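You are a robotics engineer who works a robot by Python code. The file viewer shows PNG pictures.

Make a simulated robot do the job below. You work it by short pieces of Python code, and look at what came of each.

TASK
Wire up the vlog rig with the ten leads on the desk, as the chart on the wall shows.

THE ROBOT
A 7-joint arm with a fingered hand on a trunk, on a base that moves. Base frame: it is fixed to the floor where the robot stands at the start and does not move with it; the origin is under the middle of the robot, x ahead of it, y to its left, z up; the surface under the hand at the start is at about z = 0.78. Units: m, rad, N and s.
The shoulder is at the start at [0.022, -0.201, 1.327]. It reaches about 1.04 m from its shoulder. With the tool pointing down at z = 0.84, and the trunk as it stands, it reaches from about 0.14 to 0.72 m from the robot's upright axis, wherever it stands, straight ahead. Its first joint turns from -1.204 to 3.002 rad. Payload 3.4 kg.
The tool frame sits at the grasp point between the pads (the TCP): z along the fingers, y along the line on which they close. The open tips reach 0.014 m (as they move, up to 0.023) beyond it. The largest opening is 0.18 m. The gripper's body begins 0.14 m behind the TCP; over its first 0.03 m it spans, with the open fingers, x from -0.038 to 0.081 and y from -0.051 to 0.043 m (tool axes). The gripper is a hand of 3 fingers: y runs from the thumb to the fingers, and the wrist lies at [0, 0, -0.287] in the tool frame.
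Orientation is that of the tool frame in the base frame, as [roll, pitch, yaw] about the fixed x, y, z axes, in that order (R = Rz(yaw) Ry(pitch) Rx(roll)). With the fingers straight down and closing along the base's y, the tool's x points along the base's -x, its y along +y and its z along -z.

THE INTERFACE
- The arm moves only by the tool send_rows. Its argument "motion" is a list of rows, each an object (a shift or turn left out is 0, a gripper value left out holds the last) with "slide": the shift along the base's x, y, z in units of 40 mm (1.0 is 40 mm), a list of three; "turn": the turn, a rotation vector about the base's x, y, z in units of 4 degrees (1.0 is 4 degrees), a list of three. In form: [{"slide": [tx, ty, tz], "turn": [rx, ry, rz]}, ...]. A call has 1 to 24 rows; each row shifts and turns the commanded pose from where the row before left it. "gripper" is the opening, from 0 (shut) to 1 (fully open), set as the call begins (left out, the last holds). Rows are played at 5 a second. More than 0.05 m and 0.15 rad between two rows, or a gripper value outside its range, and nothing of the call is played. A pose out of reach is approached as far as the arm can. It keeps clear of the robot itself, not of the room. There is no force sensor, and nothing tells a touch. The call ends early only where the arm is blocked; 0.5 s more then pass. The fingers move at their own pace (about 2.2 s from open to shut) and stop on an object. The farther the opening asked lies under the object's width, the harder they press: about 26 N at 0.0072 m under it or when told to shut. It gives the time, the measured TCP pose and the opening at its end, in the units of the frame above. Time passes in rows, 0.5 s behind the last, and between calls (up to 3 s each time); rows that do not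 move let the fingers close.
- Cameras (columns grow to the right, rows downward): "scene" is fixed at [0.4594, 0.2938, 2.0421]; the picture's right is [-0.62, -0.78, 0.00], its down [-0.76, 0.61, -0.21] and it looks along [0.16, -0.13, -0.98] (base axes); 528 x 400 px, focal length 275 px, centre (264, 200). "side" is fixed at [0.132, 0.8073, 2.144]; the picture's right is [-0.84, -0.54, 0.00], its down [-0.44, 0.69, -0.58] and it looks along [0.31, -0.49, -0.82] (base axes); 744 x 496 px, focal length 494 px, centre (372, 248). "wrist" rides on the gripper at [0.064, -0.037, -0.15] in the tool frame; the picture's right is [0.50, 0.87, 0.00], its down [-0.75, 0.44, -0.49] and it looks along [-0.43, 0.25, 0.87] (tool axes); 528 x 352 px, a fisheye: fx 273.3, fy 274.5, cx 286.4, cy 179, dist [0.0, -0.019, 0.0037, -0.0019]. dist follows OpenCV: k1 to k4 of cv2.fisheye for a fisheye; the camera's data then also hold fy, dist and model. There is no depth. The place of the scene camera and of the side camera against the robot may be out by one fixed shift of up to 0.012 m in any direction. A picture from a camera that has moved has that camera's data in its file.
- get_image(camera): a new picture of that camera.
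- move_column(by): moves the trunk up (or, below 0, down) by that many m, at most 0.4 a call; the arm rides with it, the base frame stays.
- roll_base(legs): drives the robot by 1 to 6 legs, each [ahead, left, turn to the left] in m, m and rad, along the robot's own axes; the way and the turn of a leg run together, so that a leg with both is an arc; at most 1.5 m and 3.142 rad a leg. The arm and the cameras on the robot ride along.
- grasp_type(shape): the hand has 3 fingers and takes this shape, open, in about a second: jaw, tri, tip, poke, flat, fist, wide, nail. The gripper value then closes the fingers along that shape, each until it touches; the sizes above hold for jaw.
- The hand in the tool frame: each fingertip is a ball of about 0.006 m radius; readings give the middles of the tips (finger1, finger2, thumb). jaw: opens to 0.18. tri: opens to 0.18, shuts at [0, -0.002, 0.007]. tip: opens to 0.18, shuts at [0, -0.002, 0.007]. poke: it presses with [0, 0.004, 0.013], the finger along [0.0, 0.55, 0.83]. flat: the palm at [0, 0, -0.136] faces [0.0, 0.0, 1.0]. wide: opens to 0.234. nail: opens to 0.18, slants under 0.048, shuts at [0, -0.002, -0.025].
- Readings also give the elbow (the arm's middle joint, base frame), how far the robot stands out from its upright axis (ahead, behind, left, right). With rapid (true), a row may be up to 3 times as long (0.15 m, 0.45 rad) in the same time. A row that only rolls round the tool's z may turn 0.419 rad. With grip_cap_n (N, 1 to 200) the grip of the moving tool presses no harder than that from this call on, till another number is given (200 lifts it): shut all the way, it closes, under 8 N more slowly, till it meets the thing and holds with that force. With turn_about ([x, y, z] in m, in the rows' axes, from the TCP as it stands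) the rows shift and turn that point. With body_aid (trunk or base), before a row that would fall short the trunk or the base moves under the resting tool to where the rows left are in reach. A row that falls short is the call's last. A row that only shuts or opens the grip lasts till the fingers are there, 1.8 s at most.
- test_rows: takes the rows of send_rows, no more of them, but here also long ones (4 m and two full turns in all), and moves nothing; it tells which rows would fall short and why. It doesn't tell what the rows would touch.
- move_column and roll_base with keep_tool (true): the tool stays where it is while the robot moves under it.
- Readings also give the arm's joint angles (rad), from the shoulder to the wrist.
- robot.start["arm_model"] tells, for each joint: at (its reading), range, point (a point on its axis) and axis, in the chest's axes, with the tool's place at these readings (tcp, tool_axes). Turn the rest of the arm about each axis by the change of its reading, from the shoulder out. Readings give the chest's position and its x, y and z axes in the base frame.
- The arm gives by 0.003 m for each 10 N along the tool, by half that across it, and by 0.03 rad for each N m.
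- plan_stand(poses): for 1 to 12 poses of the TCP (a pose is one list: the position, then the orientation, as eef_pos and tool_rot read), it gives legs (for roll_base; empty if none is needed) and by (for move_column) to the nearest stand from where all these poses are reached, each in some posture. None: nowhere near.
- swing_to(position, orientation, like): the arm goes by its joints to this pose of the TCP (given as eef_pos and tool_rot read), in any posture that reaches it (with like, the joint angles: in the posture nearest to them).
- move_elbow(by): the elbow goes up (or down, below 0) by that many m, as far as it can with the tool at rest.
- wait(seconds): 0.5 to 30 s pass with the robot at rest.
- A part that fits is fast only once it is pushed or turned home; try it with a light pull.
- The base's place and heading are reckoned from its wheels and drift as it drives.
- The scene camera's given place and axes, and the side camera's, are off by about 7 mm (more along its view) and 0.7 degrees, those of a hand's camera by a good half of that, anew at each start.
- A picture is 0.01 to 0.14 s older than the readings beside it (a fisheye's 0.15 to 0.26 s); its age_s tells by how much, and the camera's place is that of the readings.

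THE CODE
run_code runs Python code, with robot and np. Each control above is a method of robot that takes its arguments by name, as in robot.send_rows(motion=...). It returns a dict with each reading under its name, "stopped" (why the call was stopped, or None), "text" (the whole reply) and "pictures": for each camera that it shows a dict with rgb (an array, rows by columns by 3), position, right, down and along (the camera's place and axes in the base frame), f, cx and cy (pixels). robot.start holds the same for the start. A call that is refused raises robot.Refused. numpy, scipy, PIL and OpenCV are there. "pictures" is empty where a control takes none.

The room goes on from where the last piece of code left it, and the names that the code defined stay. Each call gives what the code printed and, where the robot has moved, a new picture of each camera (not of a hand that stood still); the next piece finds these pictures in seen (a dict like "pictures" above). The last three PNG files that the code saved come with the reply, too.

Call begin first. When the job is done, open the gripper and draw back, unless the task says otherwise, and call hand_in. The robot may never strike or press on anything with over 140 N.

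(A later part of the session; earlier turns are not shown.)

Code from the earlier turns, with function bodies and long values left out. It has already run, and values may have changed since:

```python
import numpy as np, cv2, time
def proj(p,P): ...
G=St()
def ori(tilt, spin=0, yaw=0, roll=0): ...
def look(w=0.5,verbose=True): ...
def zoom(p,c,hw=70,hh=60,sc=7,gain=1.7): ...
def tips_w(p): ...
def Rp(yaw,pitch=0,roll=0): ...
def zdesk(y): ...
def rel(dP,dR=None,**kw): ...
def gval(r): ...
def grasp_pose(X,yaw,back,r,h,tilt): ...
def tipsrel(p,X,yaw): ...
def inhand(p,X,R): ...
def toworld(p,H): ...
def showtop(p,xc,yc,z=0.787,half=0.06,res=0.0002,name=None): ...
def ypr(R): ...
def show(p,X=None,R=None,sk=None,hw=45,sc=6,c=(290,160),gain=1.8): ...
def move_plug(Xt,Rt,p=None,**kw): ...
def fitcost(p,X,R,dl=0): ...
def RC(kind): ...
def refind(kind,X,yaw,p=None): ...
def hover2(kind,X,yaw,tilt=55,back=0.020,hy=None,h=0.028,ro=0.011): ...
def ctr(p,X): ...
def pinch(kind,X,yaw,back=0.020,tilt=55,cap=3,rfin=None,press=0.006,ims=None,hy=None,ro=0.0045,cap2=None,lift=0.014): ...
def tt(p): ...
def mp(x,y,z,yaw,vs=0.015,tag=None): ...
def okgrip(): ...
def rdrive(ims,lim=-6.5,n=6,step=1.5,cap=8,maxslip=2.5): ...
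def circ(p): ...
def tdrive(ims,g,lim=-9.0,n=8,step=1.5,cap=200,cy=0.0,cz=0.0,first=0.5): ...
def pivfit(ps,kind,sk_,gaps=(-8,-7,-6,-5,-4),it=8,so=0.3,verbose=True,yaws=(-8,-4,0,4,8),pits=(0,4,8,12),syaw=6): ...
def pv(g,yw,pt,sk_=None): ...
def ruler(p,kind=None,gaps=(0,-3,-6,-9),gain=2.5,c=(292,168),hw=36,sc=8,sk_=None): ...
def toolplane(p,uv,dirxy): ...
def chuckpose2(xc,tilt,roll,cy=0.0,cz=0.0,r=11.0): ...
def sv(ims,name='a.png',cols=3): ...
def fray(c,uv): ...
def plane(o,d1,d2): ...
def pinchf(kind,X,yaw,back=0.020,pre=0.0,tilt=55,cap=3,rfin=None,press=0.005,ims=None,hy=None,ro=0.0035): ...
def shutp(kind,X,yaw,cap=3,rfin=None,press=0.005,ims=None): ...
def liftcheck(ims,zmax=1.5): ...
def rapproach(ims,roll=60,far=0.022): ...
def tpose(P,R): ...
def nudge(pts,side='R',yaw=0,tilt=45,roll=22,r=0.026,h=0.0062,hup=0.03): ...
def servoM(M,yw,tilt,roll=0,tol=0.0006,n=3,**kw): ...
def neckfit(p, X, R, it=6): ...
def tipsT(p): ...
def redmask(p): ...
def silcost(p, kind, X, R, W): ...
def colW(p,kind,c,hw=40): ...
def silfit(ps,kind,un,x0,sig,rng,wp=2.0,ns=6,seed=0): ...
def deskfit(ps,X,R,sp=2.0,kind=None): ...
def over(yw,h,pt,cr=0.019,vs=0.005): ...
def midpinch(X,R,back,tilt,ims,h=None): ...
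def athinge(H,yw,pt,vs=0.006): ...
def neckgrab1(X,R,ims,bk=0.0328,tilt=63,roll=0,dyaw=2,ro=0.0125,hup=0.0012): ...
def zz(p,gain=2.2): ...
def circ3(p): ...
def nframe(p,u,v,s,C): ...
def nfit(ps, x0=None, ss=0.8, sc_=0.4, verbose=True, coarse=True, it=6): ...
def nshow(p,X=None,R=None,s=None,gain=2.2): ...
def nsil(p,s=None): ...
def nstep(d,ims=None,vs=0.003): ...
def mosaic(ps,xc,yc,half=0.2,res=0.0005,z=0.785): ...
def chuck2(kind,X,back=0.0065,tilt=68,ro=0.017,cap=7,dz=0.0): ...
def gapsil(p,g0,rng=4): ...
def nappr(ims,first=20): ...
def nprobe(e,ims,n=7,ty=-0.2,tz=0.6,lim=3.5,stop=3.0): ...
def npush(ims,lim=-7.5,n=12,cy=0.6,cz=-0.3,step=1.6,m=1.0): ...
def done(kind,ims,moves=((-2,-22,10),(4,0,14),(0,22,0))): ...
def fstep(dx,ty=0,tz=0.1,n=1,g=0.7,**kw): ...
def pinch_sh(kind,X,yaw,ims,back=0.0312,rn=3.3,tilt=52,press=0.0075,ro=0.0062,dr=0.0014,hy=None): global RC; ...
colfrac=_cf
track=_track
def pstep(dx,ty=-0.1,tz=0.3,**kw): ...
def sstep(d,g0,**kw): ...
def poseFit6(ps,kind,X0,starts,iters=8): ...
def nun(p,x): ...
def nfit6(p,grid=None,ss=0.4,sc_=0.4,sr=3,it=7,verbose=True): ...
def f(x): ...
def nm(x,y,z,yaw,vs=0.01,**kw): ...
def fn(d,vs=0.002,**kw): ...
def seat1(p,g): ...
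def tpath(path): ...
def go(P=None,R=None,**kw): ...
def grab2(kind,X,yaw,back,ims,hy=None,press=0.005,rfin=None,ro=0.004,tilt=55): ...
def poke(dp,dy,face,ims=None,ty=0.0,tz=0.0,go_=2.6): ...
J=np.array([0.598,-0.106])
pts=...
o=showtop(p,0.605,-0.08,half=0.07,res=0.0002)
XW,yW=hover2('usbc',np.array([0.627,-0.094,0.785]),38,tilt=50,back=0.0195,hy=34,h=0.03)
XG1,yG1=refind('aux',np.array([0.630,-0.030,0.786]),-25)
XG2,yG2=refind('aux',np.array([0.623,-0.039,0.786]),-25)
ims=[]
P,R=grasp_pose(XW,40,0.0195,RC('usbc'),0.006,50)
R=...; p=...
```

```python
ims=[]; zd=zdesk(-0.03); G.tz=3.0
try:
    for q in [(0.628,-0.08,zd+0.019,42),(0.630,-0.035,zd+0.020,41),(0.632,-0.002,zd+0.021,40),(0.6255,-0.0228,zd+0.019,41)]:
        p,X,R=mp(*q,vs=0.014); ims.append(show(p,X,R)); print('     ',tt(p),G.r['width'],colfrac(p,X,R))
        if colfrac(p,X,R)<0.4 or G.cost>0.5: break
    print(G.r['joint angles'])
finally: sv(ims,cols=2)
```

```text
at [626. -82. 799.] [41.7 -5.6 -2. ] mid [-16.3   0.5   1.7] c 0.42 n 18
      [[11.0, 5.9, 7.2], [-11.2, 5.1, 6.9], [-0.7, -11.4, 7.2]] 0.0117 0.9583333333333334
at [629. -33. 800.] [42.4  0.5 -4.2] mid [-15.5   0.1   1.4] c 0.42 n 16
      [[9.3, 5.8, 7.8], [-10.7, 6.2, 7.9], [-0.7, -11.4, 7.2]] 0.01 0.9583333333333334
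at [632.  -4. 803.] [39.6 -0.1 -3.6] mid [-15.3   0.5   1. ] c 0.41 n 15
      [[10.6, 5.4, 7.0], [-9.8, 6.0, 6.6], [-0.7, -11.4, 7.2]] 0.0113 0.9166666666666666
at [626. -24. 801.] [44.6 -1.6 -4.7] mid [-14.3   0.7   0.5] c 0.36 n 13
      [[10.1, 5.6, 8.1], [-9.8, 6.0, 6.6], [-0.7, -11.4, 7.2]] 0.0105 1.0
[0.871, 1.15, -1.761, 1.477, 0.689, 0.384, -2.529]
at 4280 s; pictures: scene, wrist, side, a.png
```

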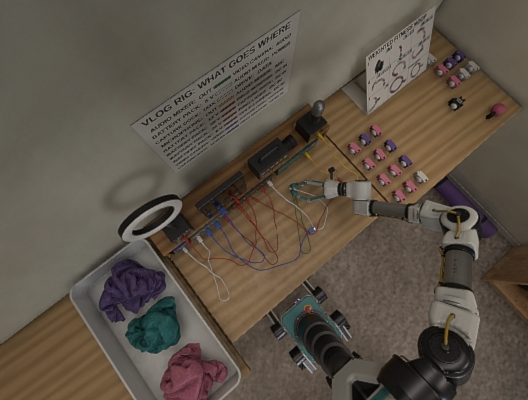

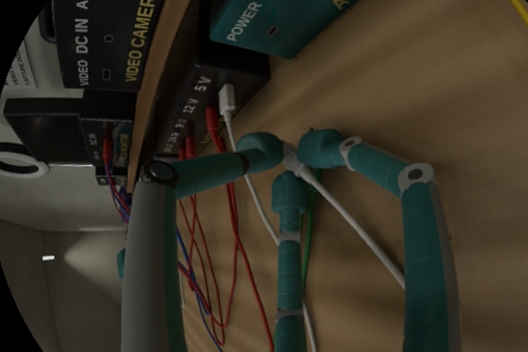

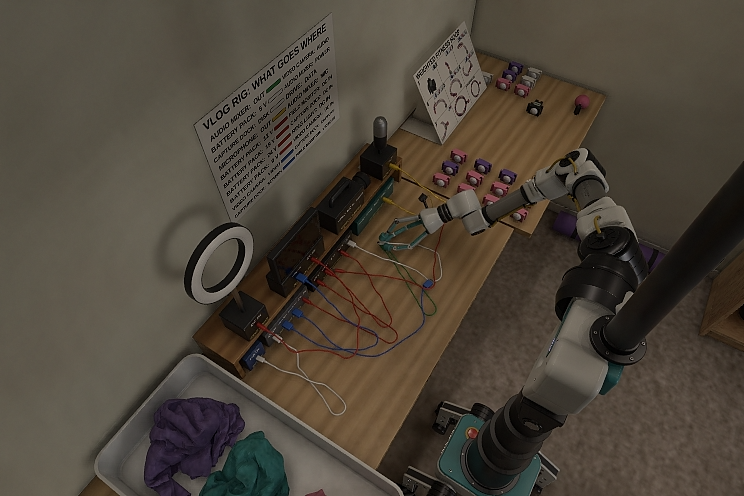

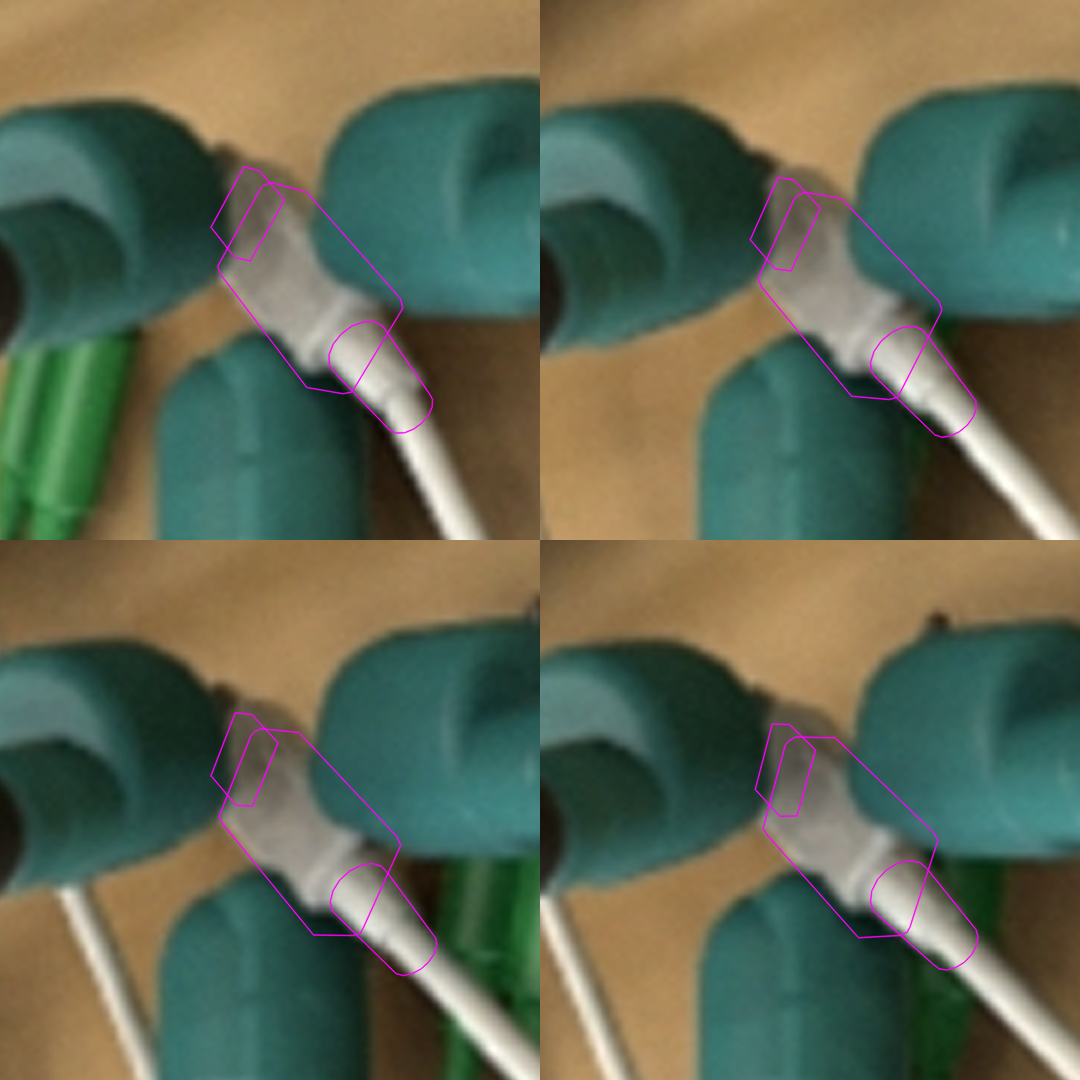

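```python
p=G.p; mid=tips_w(p)[:2].mean(0); ims=[]
hy_=ypr(p['Rt']@ori(50,90,0).T); print('hand',np.round(hy_,1))
cands=[]
for b in (18,19,20):
  for z_ in (1,2,3):
    for yw in (-3,0,3):
      for pt in (-6,-3,0,3):
        R=p['Rt']@ori(50,90,0).T@Rp(yw,pt); X=mid+R@np.array([b,-0.7,-z_])*1e-3
        cands.append((fitcost(p,X,R,0.0),b,z_,yw,pt))
cands.sort(); print(np.round(cands[:5],2))
for c_ in (cands[0],(0,19,2,0,0),(0,19.5,2,0,3)):
    _,b,z_,yw,pt=c_; R=p['Rt']@ori(50,90,0).T@Rp(yw,pt); X=mid+R@np.array([b,-0.7,-z_])*1e-3; ims.append(show(p,X,R,hw=30,sc=9,gain=2.4,c=(294,162))); print(np.round(X*1e3,1),np.round(ypr(R),1))
sv(ims)
```

```text
hand [34.9 10.4  9.5]
[[ 0.18 19.    1.    3.   -6.  ]
 [ 0.2  19.    1.    3.   -3.  ]
 [ 0.21 20.    1.    3.   -6.  ]
 [ 0.21 18.    1.    0.    0.  ]
 [ 0.21 18.    1.    3.   -6.  ]]
[630.2 -22.8 802.2] [38.9  5.   8.9]
[630.8 -23.7 803. ] [34.9 10.4  9.5]
[631.3 -23.6 804.1] [34.4 13.4  9.7]
at 4280 s; pictures: a.png
```

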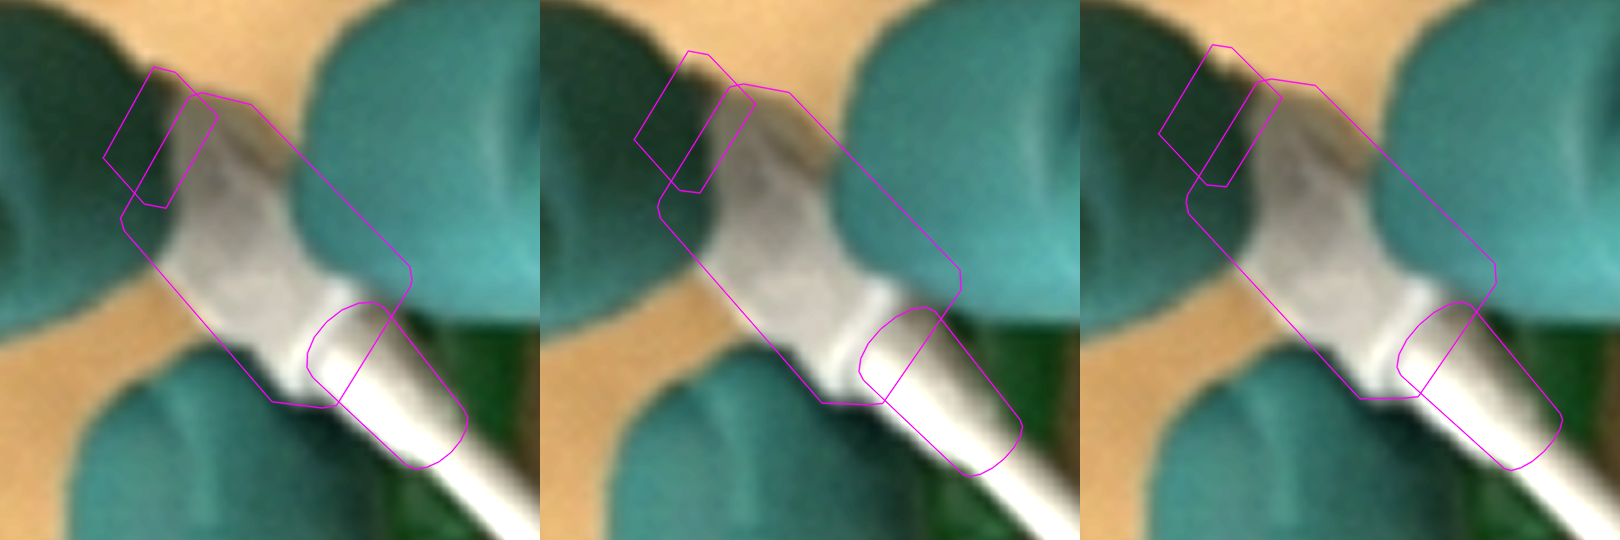

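```python
_,b,z_,yw,pt=cands[0]; R=p['Rt']@ori(50,90,0).T@Rp(yw,pt); X=mid+R@np.array([b,-0.7,-z_])*1e-3; G.H=inhand(p,X,R); ims=[]
Xt=np.array([0.6262,-0.0228,zd+0.018])
move_plug(Xt,Rp(40),vs=0.005,vr=0.04); p=look(0.5,False); X,R=toworld(p,G.H); print(np.round(X*1e3,1),np.round(ypr(R),1)); ims.append(show(p,X,R,gain=2.2))
Xt[2]=zd+0.0143; move_plug(Xt,Rp(40),vs=0.003,vr=0.04); p=look(0.5,False); X,R=toworld(p,G.H); print(np.round(X*1e3,1),np.round(ypr(R),1),tt(p)); ims.append(show(p,X,R,gain=2.2))
rel([0,0,0],gripper=gval(0.0155),hold=4,grip_cap_n=3); p=look(0.5,False); ims.append(show(p,X,R,gain=2.2)); print(tt(p))
sv(ims)
```

```text
[624.7 -21.9 800.2] [39.9  0.1 -0.1]
[625.9 -22.  795.1] [39.9  0.1 -0.1] [[10.5, 4.4, 7.5], [-9.8, 4.3, 6.2], [-0.7, -11.4, 7.2]]
[[11.0, 7.9, 6.6], [-12.5, 7.8, 6.8], [0.1, -15.2, 6.7]]
at 4286 s; pictures: scene, wrist, side, a.png
```

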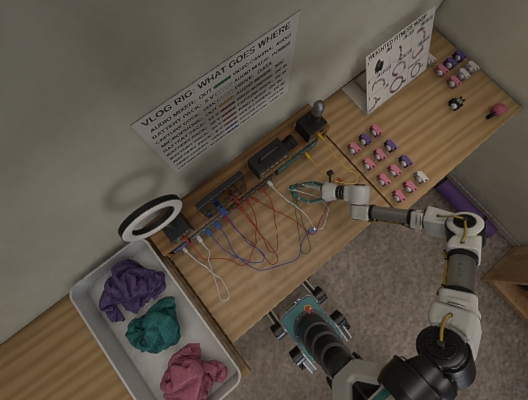

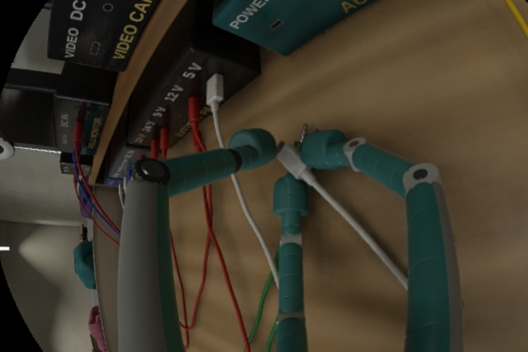

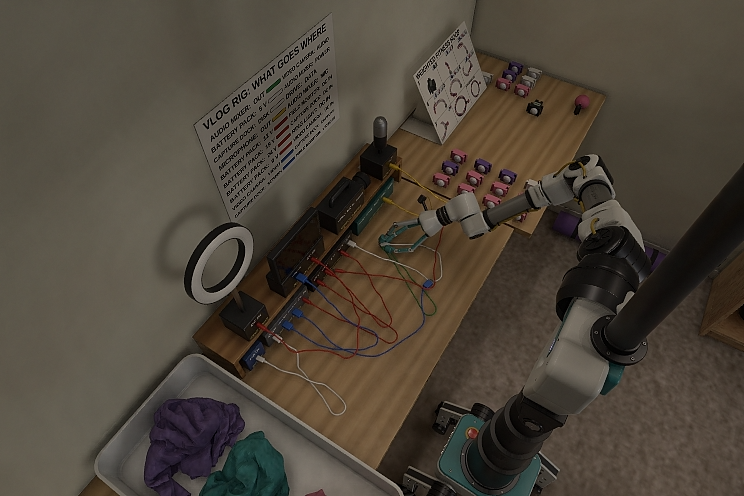

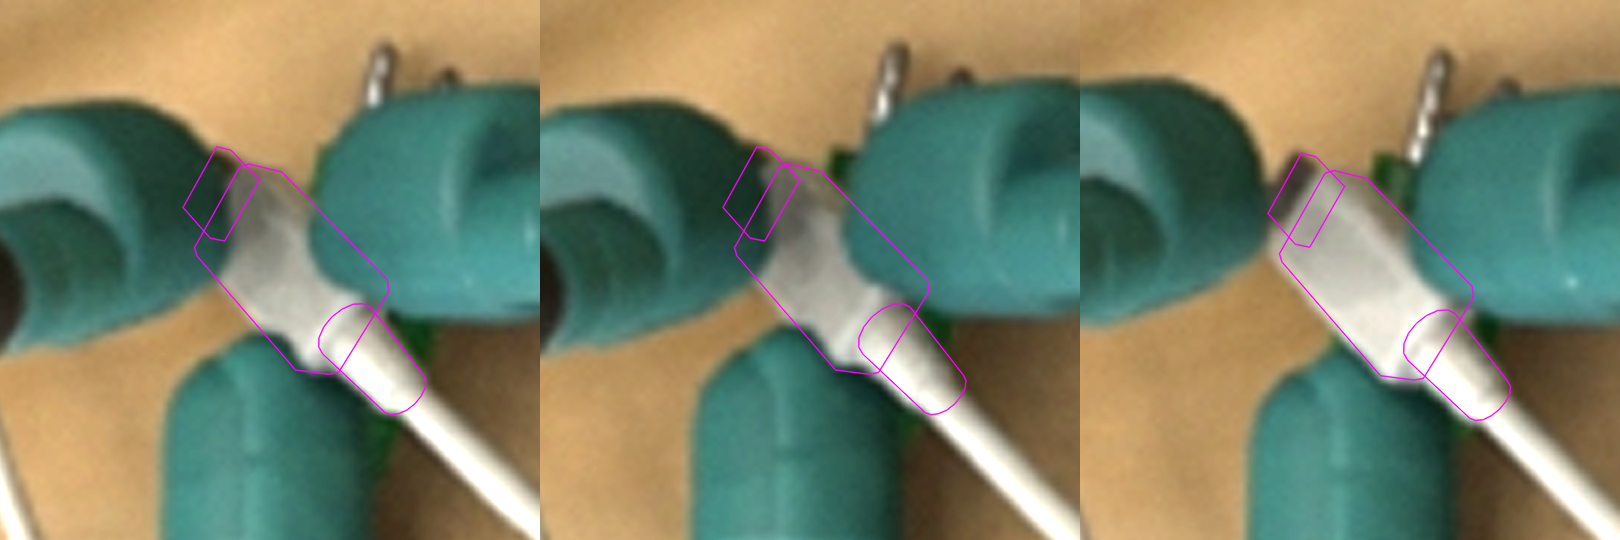

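```python
ims=[]; X0=X.copy()
rel([0,0,0.004],vs=0.003,hold=1); ps=[look(0.5,False)]
rel([-0.004,-0.003,0.008],vs=0.005,gripper=gval(0.022),grip_cap_n=200); ps.append(look(0.5,False))
rel([-0.012,0.014,0.002],vs=0.008); ps.append(look(0.5,False))
XW,RW=poseFit6(ps[1:],'usbc',X0,[(a,b,0,yw,pt) for a in(-2,0,2) for b in(-2,0,2) for yw in(37,41,45) for pt in(-4,0,4,8)])
for q in ps: ims.append(show(q,XW,RW,c=ctr(q,XW-RW[:,0]*0.012),hw=45,sc=6,gain=2))
sv(ims); print(G.r['joint angles'])
```

```text
front [624.1 -19.9 795.7] h 14.5 ypr [44.1  0.4  0.4] dl 0.15 cost 0.23
[0.557, 1.204, -1.337, 1.676, 0.604, 0.079, -2.695]
at 4291 s; pictures: scene, wrist, side, a.png
```

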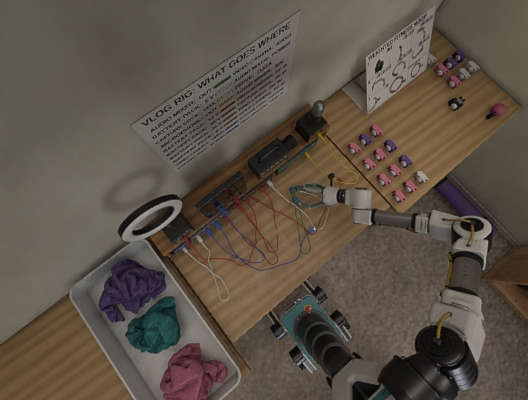

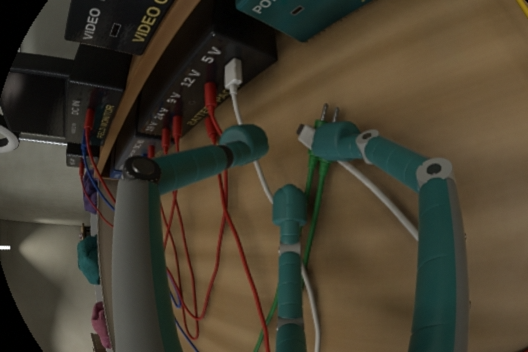

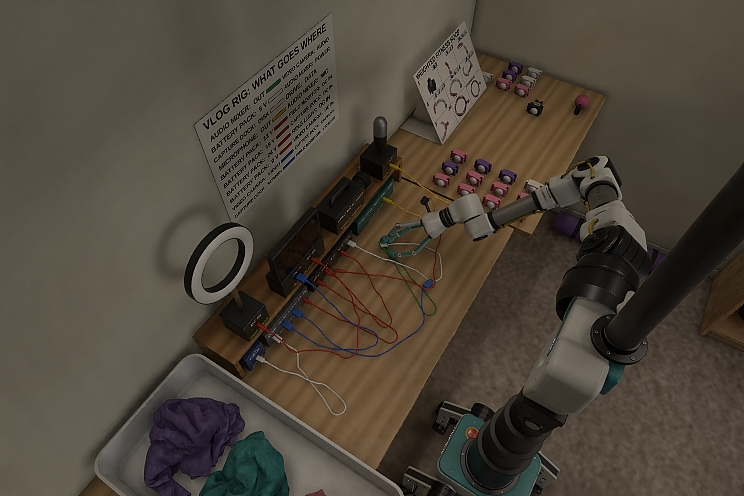

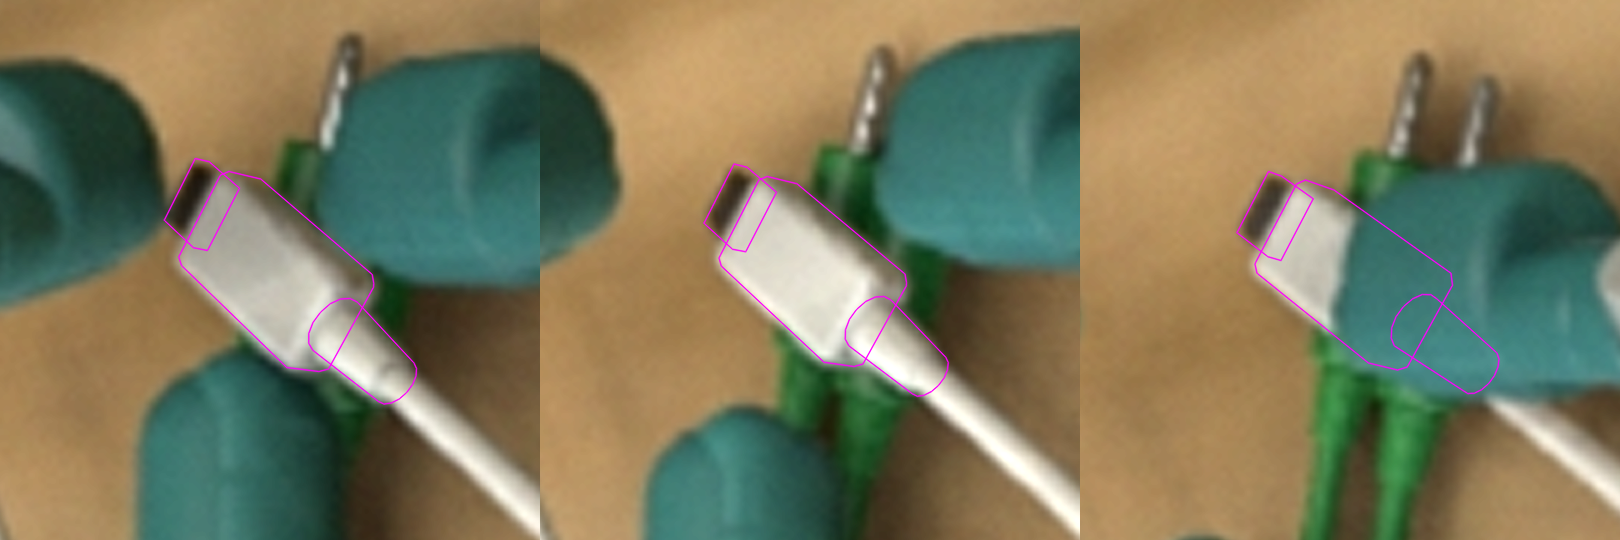

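```python
ims=[]; N=XW-RW[:,0]*0.0315+RW[:,1]*0.0006; N[2]=zd+0.014; print(np.round(N*1e3,1))
Rc=ori(62,90,42,8); print(tpose(N-Rc@np.array([0,0,0.007]),Rc))
p=servoM(N+[0,0,0.014],42,62,8,tol=0.001,n=2,vs=0.008,vr=0.05,gripper=gval(0.0125)); print(G.r['joint angles'])
XW2,RW2=neckfit(p,XW,RW); print(np.round(XW2*1e3,1),np.round(ypr(RW2),1),G.cost); ims.append(show(p,XW2,RW2,gain=2))
print(np.round((tips_w(p)-XW2)@RW2*1e3,1).tolist())
p=servoM(N+[0,0,0.006],42,62,8,tol=0.0008,n=2,vs=0.004)
XW2,RW2=neckfit(p,XW2,RW2); print(np.round(XW2*1e3,1),np.round(ypr(RW2),1),G.cost); ims.append(show(p,XW2,RW2,gain=2))
print(np.round((tips_w(p)-XW2)@RW2*1e3,1).tolist(),tipsT(p))
sv(ims)
```

```text
[601.1 -41.4 795.2]
every row is in reach
[0.812, 1.155, -1.717, 1.384, 0.471, 0.524, -2.4]
[623.7 -19.9 795.8] [45.  0.  0.] 0.29998316530321467
[[-34.9, -8.6, 5.7], [-32.7, 12.6, 9.3], [-25.1, -0.4, 24.6]]
[623.5 -20.7 796. ] [46.1 -1.7  0. ] 0.667818795818172
[[-36.1, -8.7, -3.5], [-33.6, 12.5, 0.3], [-26.7, -0.7, 15.7]] [[11.3, 6.8, 6.5], [-10.3, 5.8, 7.2], [0.0, -13.0, 6.6]]
at 4297 s; pictures: scene, wrist, side, a.png
```

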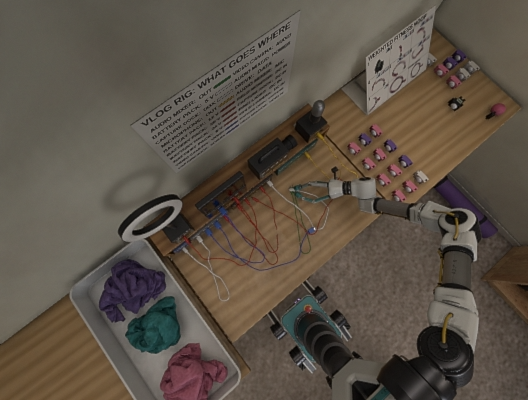

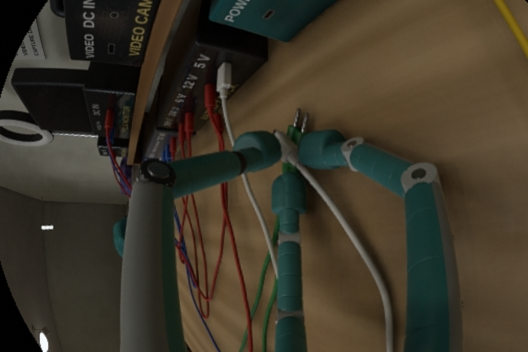

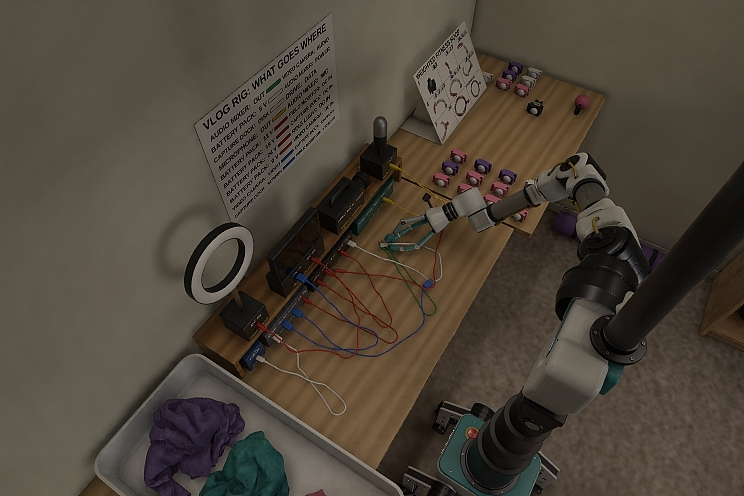

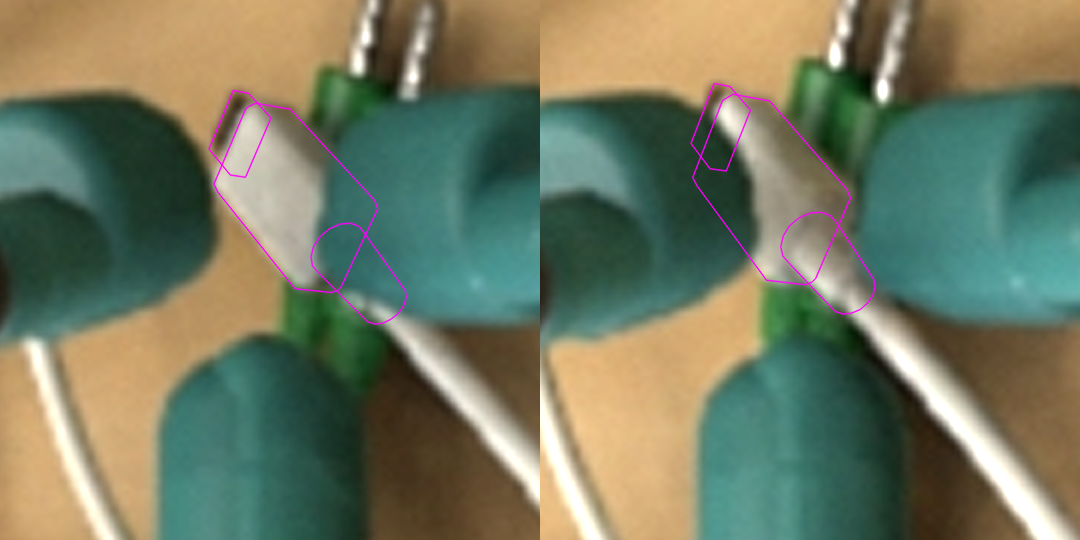

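```python
ims=[]
rel(RW2@np.array([1.0,-0.6,-3.6])*1e-3,vs=0.003); p=look(0.5,False); t=(tips_w(p)-XW2)@RW2*1e3; print(np.round(t,1).tolist(),np.round(t.mean(0),1),tipsT(p)); ims.append(show(p,XW2,RW2,gain=2))
if t.mean(0)[2]>1.3:
    rel([0,0,-(t.mean(0)[2]-0.5)*1e-3],vs=0.003); p=look(0.5,False); t=(tips_w(p)-XW2)@RW2*1e3; print(np.round(t,1).tolist(),np.round(t.mean(0),1),tipsT(p))
rel([0,0,0],gripper=gval(0.0083),grip_cap_n=4,hold=5); p=look(0.5,False); t=(tips_w(p)-XW2)@RW2*1e3; print(np.round(t,1).tolist(),np.round(t.mean(0),1),tipsT(p),G.r['width']); ims.append(show(p,XW2,RW2,gain=2))
sv(ims)
```

```text
[[-33.8, -10.2, -6.0], [-31.4, 11.0, -2.2], [-24.5, -2.2, 13.2]] [-29.9  -0.4   1.7] [[11.3, 6.8, 6.5], [-10.3, 5.8, 7.2], [-0.0, -13.0, 6.6]]
[[-33.2, -8.5, -7.7], [-31.9, 11.3, -4.4], [-25.0, -1.8, 11.0]] [-30.    0.3  -0.3] [[9.9, 6.1, 7.3], [-10.3, 5.8, 7.2], [-0.0, -13.0, 6.6]]
[[-32.7, -6.2, -3.5], [-31.6, 7.2, -2.2], [-27.3, -1.2, 7.4]] [-30.5  -0.1   0.6] [[6.9, 2.5, 5.8], [-6.6, 3.0, 6.3], [0.0, -8.7, 6.0]] 0.008
at 4302 s; pictures: scene, wrist, side, a.png
```

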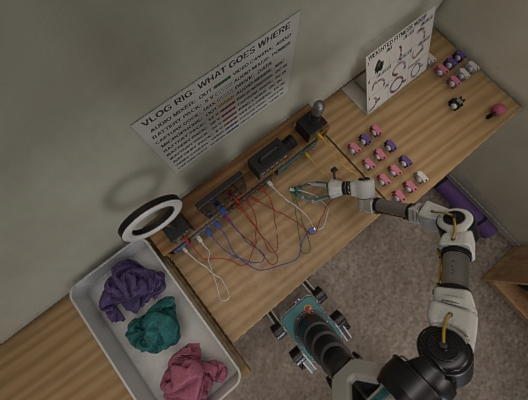

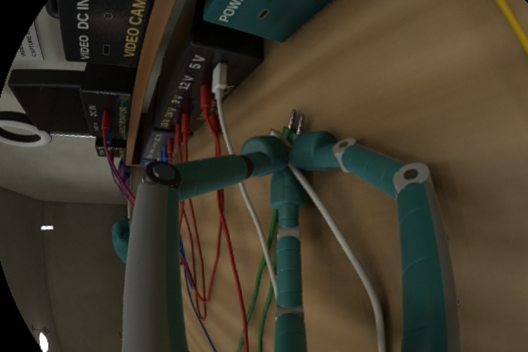

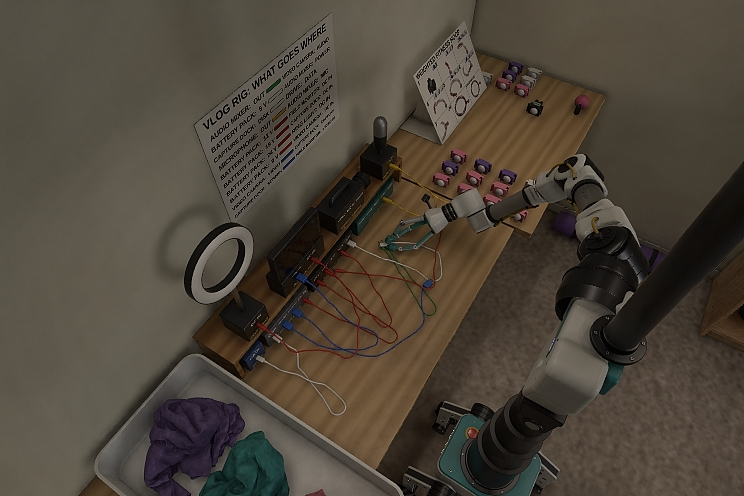

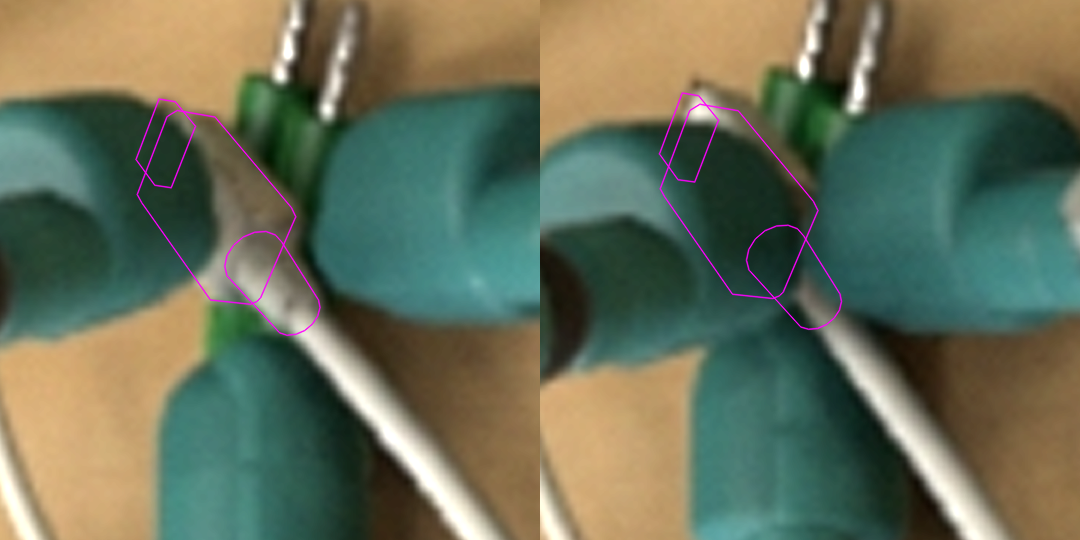

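```python
ims=[]
rel([0,0,0],gripper=gval(0.0108),grip_cap_n=4,hold=4); p=look(0.5,False); ims.append(show(p,XW2,RW2,gain=2)); print(tipsT(p))
N=XW2-RW2[:,0]*0.0308+RW2[:,1]*0.0004; N[2]=XW2[2]+0.0008
Rc=ori(68,90,50,3); print(tpose(N-Rc@np.array([0,0,0.007]),Rc))
p=servoM(N,50,68,3,tol=0.0008,n=2,vs=0.004,vr=0.04); t=(tips_w(p)-XW2)@RW2*1e3; print(np.round(t,1).tolist(),np.round(t.mean(0),1),tipsT(p),G.r['joint angles'],G.r['elbow']); ims.append(show(p,XW2,RW2,gain=2))
sv(ims)
```

```text
[[10.0, 5.3, 7.5], [-9.2, 4.9, 7.0], [-0.6, -12.4, 7.6]]
every row is in reach
[[-30.5, -10.0, -5.9], [-32.1, 9.1, -4.4], [-25.0, 0.2, 11.2]] [-29.2  -0.2   0.3] [[10.0, 5.3, 7.5], [-9.2, 4.9, 7.0], [-0.6, -12.4, 7.6]] [0.763, 1.052, -1.712, 1.148, 0.438, 0.778, -2.498] [0.169, -0.2251, 1.1648]
at 4308 s; pictures: scene, wrist, side, a.png
```

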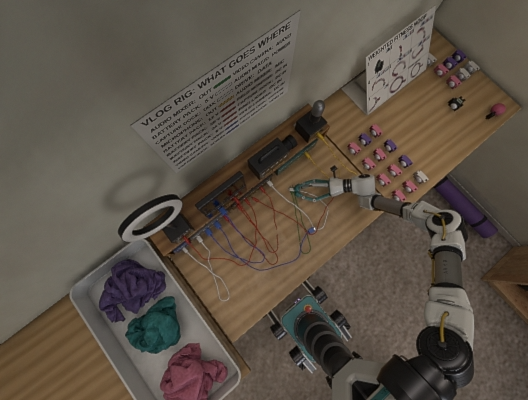

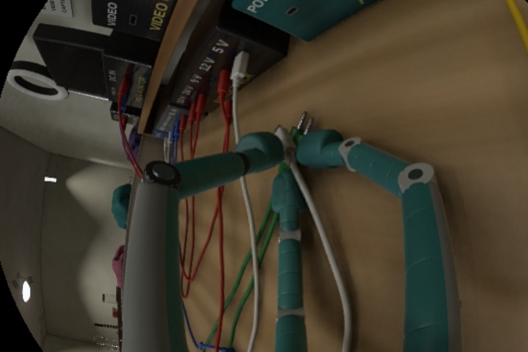

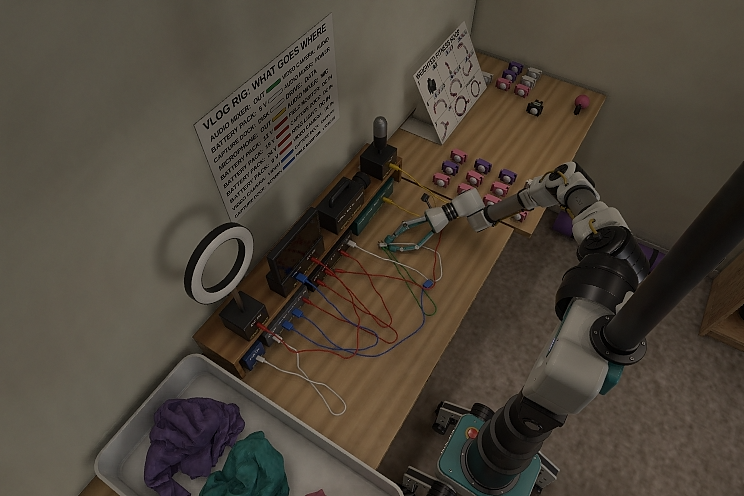

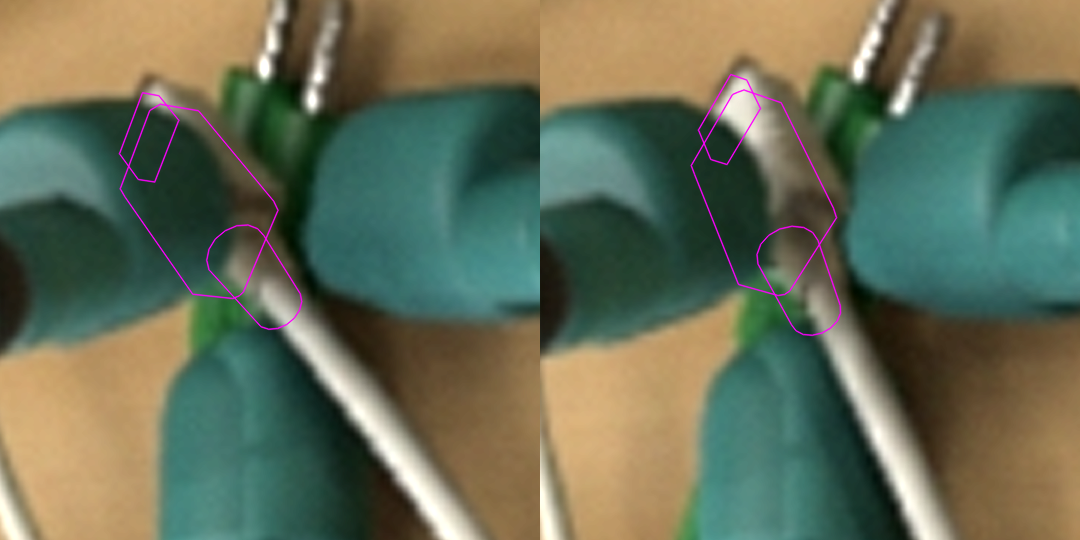

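```python
ims=[]; p=G.p
cs=[]
for a in np.arange(1,6,0.75):
  for b in (-1.5,-0.75,0,0.75,1.5):
    for yw in (42,45,48):
        X=XW+RW@np.array([a,b,-0.3])*1e-3; cs.append((fitcost(p,X,Rp(yw),0.1),a,b,yw))
cs.sort(); print(np.round(cs[:4],2)); _,a,b,yw=cs[0]
XW3,RW3=neckfit(p,XW+RW@np.array([a,b,-0.3])*1e-3,Rp(yw)); print(np.round(XW3*1e3,1),np.round(ypr(RW3),1),G.cost)
t=(tips_w(p)-XW3)@RW3*1e3; print(np.round(t,1).tolist(),np.round(t.mean(0),1))
sv([show(p,None,None,c=(286,148),hw=30,sc=9,gain=2.2),show(p,XW3,RW3,c=(286,148),hw=30,sc=9,gain=2.2)])
```

```text
[[ 0.46  2.5   1.5  42.  ]
 [ 0.46  1.75  1.5  45.  ]
 [ 0.47  1.75  1.5  42.  ]
 [ 0.47  3.25  1.5  45.  ]]
[624.9 -16.7 795.4] [43.1  0.6  0. ] 0.5775596193554114
[[-33.9, -13.5, -4.0], [-36.4, 5.5, -2.5], [-28.2, -3.0, 12.8]] [-32.8  -3.7   2.1]
at 4308 s; pictures: a.png
```

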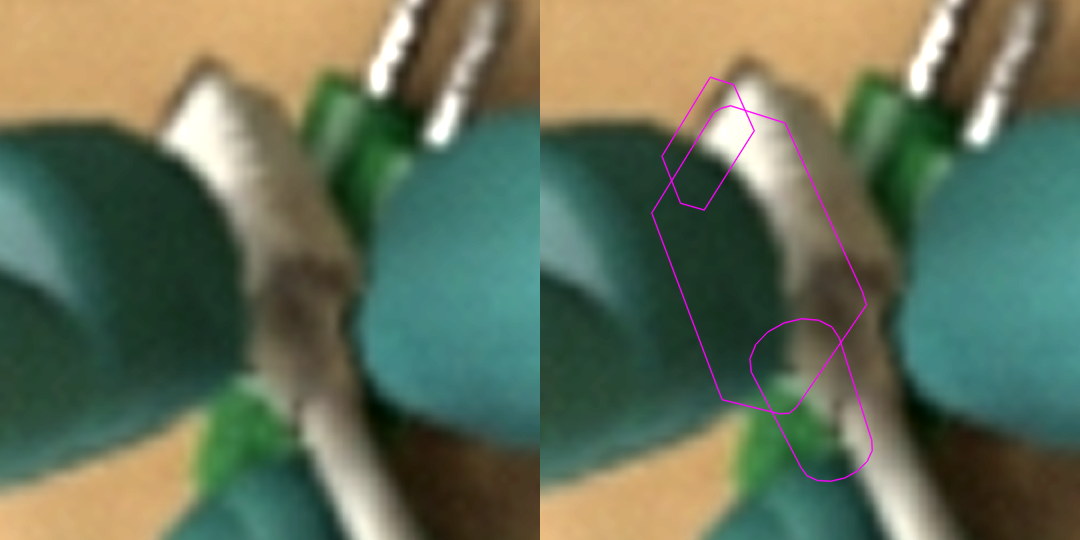

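```python
from scipy.optimize import least_squares
def pickfit(p,pts,un,x0,sig,c=(286,148),hw=30,sc=9,w=4.0):
    _,fw,_=zoom(p,c,hw,hw,sc,1); Q=np.array([a for a,b in pts],float)*1e-3; U=np.array([b for a,b in pts],float); x0=np.array(x0,float)
    def f(x):
        X,R=un(x); return np.r_[((fw(proj(p,X+Q@R.T))-U)/w).ravel(),(x-x0)/sig]
    r=least_squares(f,x0); print('pick',np.round(r.x,1),'res',np.round(r.fun[:2*len(Q)]*w).reshape(-1,2).tolist()); return r.x,un(r.x)
pts=[((6.5,-4.0,1.15),(207,60)),((0,-5.8,3.4),(215,78)),((0,-6.2,-3.0),(274,98)),((-23.4,-6.2,-3.0),(360,278)),((-34.2,0,0),(330,400))]
un=lambda x:(XW+RW@x[:3]*1e-3,Rp(x[3],x[4],x[5]))
x,(XW3,RW3)=pickfit(p,pts,un,[3,0,-0.3,44,0,0],np.array([3,3,0.4,4,1.5,2]))
t=(tips_w(p)-XW3)@RW3*1e3; print(np.round(t,1).tolist(),np.round(t.mean(0),1))
sv([show(p,XW3,RW3,c=(286,148),hw=30,sc=9,gain=2.2)])
```

```text
pick [ 0.9 -1.8 -0.7 46.3 -2.1  3.3] res [[-5.0, 1.0], [-5.0, -3.0], [5.0, 1.0], [5.0, -11.0], [-2.0, 10.0]]
[[-32.4, -8.4, -4.7], [-33.9, 10.7, -4.4], [-26.9, 2.7, 11.8]] [-31.1   1.7   0.9]
at 4308 s; pictures: a.png
```

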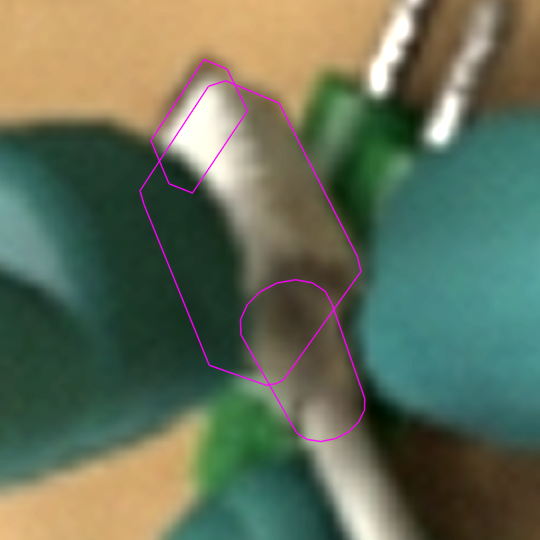

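```python
ims=[]
rel(RW3@np.array([0.6,-1.0,0])*1e-3,vs=0.002); p=look(0.5,False); t=(tips_w(p)-XW3)@RW3*1e3; print(np.round(t.mean(0),1))
rel([0,0,0],gripper=gval(0.0083),grip_cap_n=4,hold=5); p=look(0.5,False); print(tipsT(p),G.r['width']); ims.append(show(p,XW3,RW3,c=(286,148),hw=30,sc=9,gain=2.2))
rel([0,0,0],gripper=0,grip_cap_n=6.5,hold=4); p=look(0.5,False); print(tipsT(p),G.r['width']); ims.append(show(p,XW3,RW3,c=(286,148),hw=30,sc=9,gain=2.2))
rel([0,0,0.012],vs=0.004); p=look(0.5,False); print(tipsT(p),G.r['width']); ims.append(show(p,None,None,c=(286,148),hw=30,sc=9,gain=2.2))
sv(ims)
```

```text
[-30.6   0.7   1. ]
[[8.5, 5.3, 7.4], [-7.2, 4.1, 8.6], [0.4, -7.9, 8.7]] 0.0035
[[8.3, 3.9, 8.0], [-5.0, 4.6, 8.5], [0.3, -4.6, 7.1]] 0.0001
[[8.3, 3.9, 8.0], [-4.7, 2.8, 8.0], [-0.0, -4.1, 6.9]] 0.0001
at 4314 s; pictures: scene, wrist, side, a.png
```

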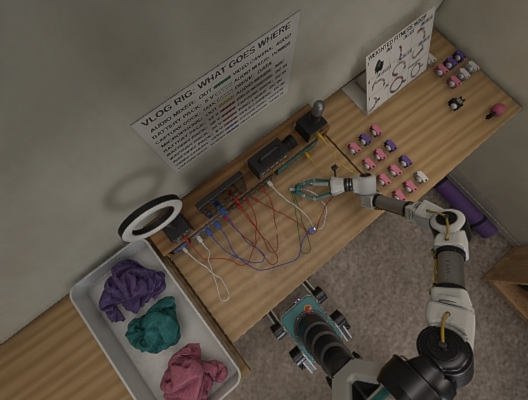

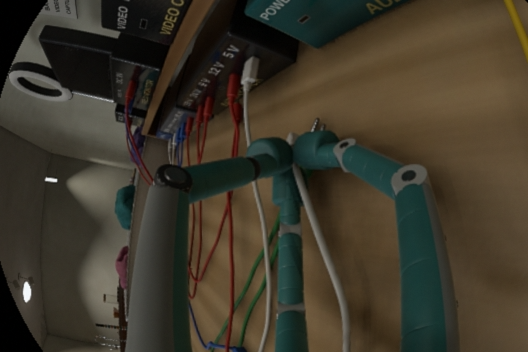

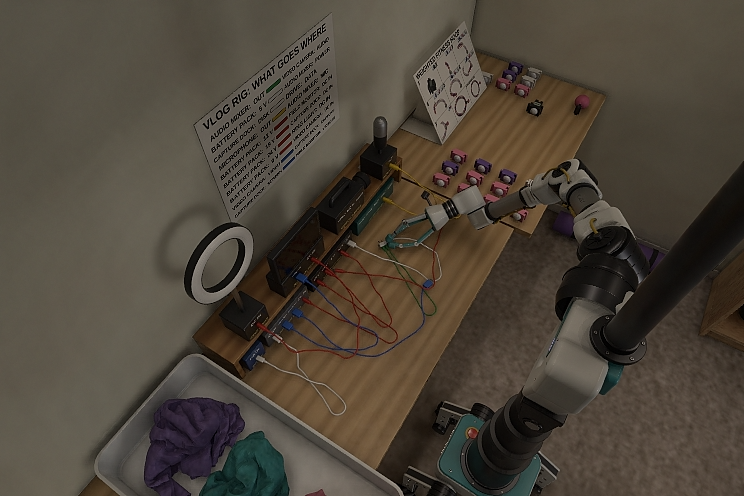

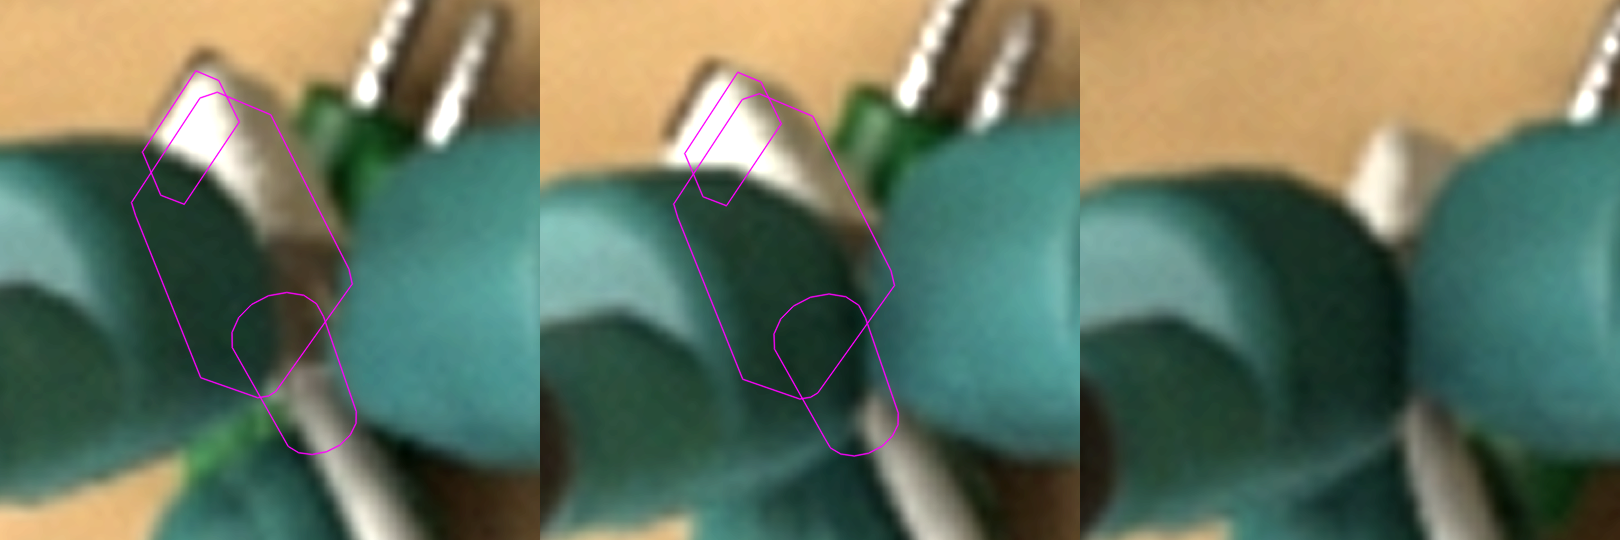

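```python
ims=[]
rel(RW3@np.array([-3,0,0])*1e-3+[0,0,-0.006],vs=0.003); p=look(0.5,False); ims.append(show(p,None,None,c=(286,148),hw=30,sc=9,gain=2.2))
rel([0,0,-0.0065],vs=0.003); p=look(0.5,False); ims.append(show(p,XW3,RW3,c=(286,148),hw=30,sc=9,gain=2.2)); print(np.round(((tips_w(p)-XW3)@RW3).mean(0)*1e3,1))
rel([0,0,0],gripper=gval(0.0125),grip_cap_n=4,hold=5); p=look(0.5,False); ims.append(show(p,XW3,RW3,c=(286,148),hw=30,sc=9,gain=2.2)); print(tipsT(p))
sv(ims)
```

```text
[-35.   -0.7  -0.9]
[[11.3, 6.4, 7.0], [-10.9, 6.6, 7.2], [-0.0, -13.2, 8.1]]
at 4320 s; pictures: scene, wrist, side, a.png
```

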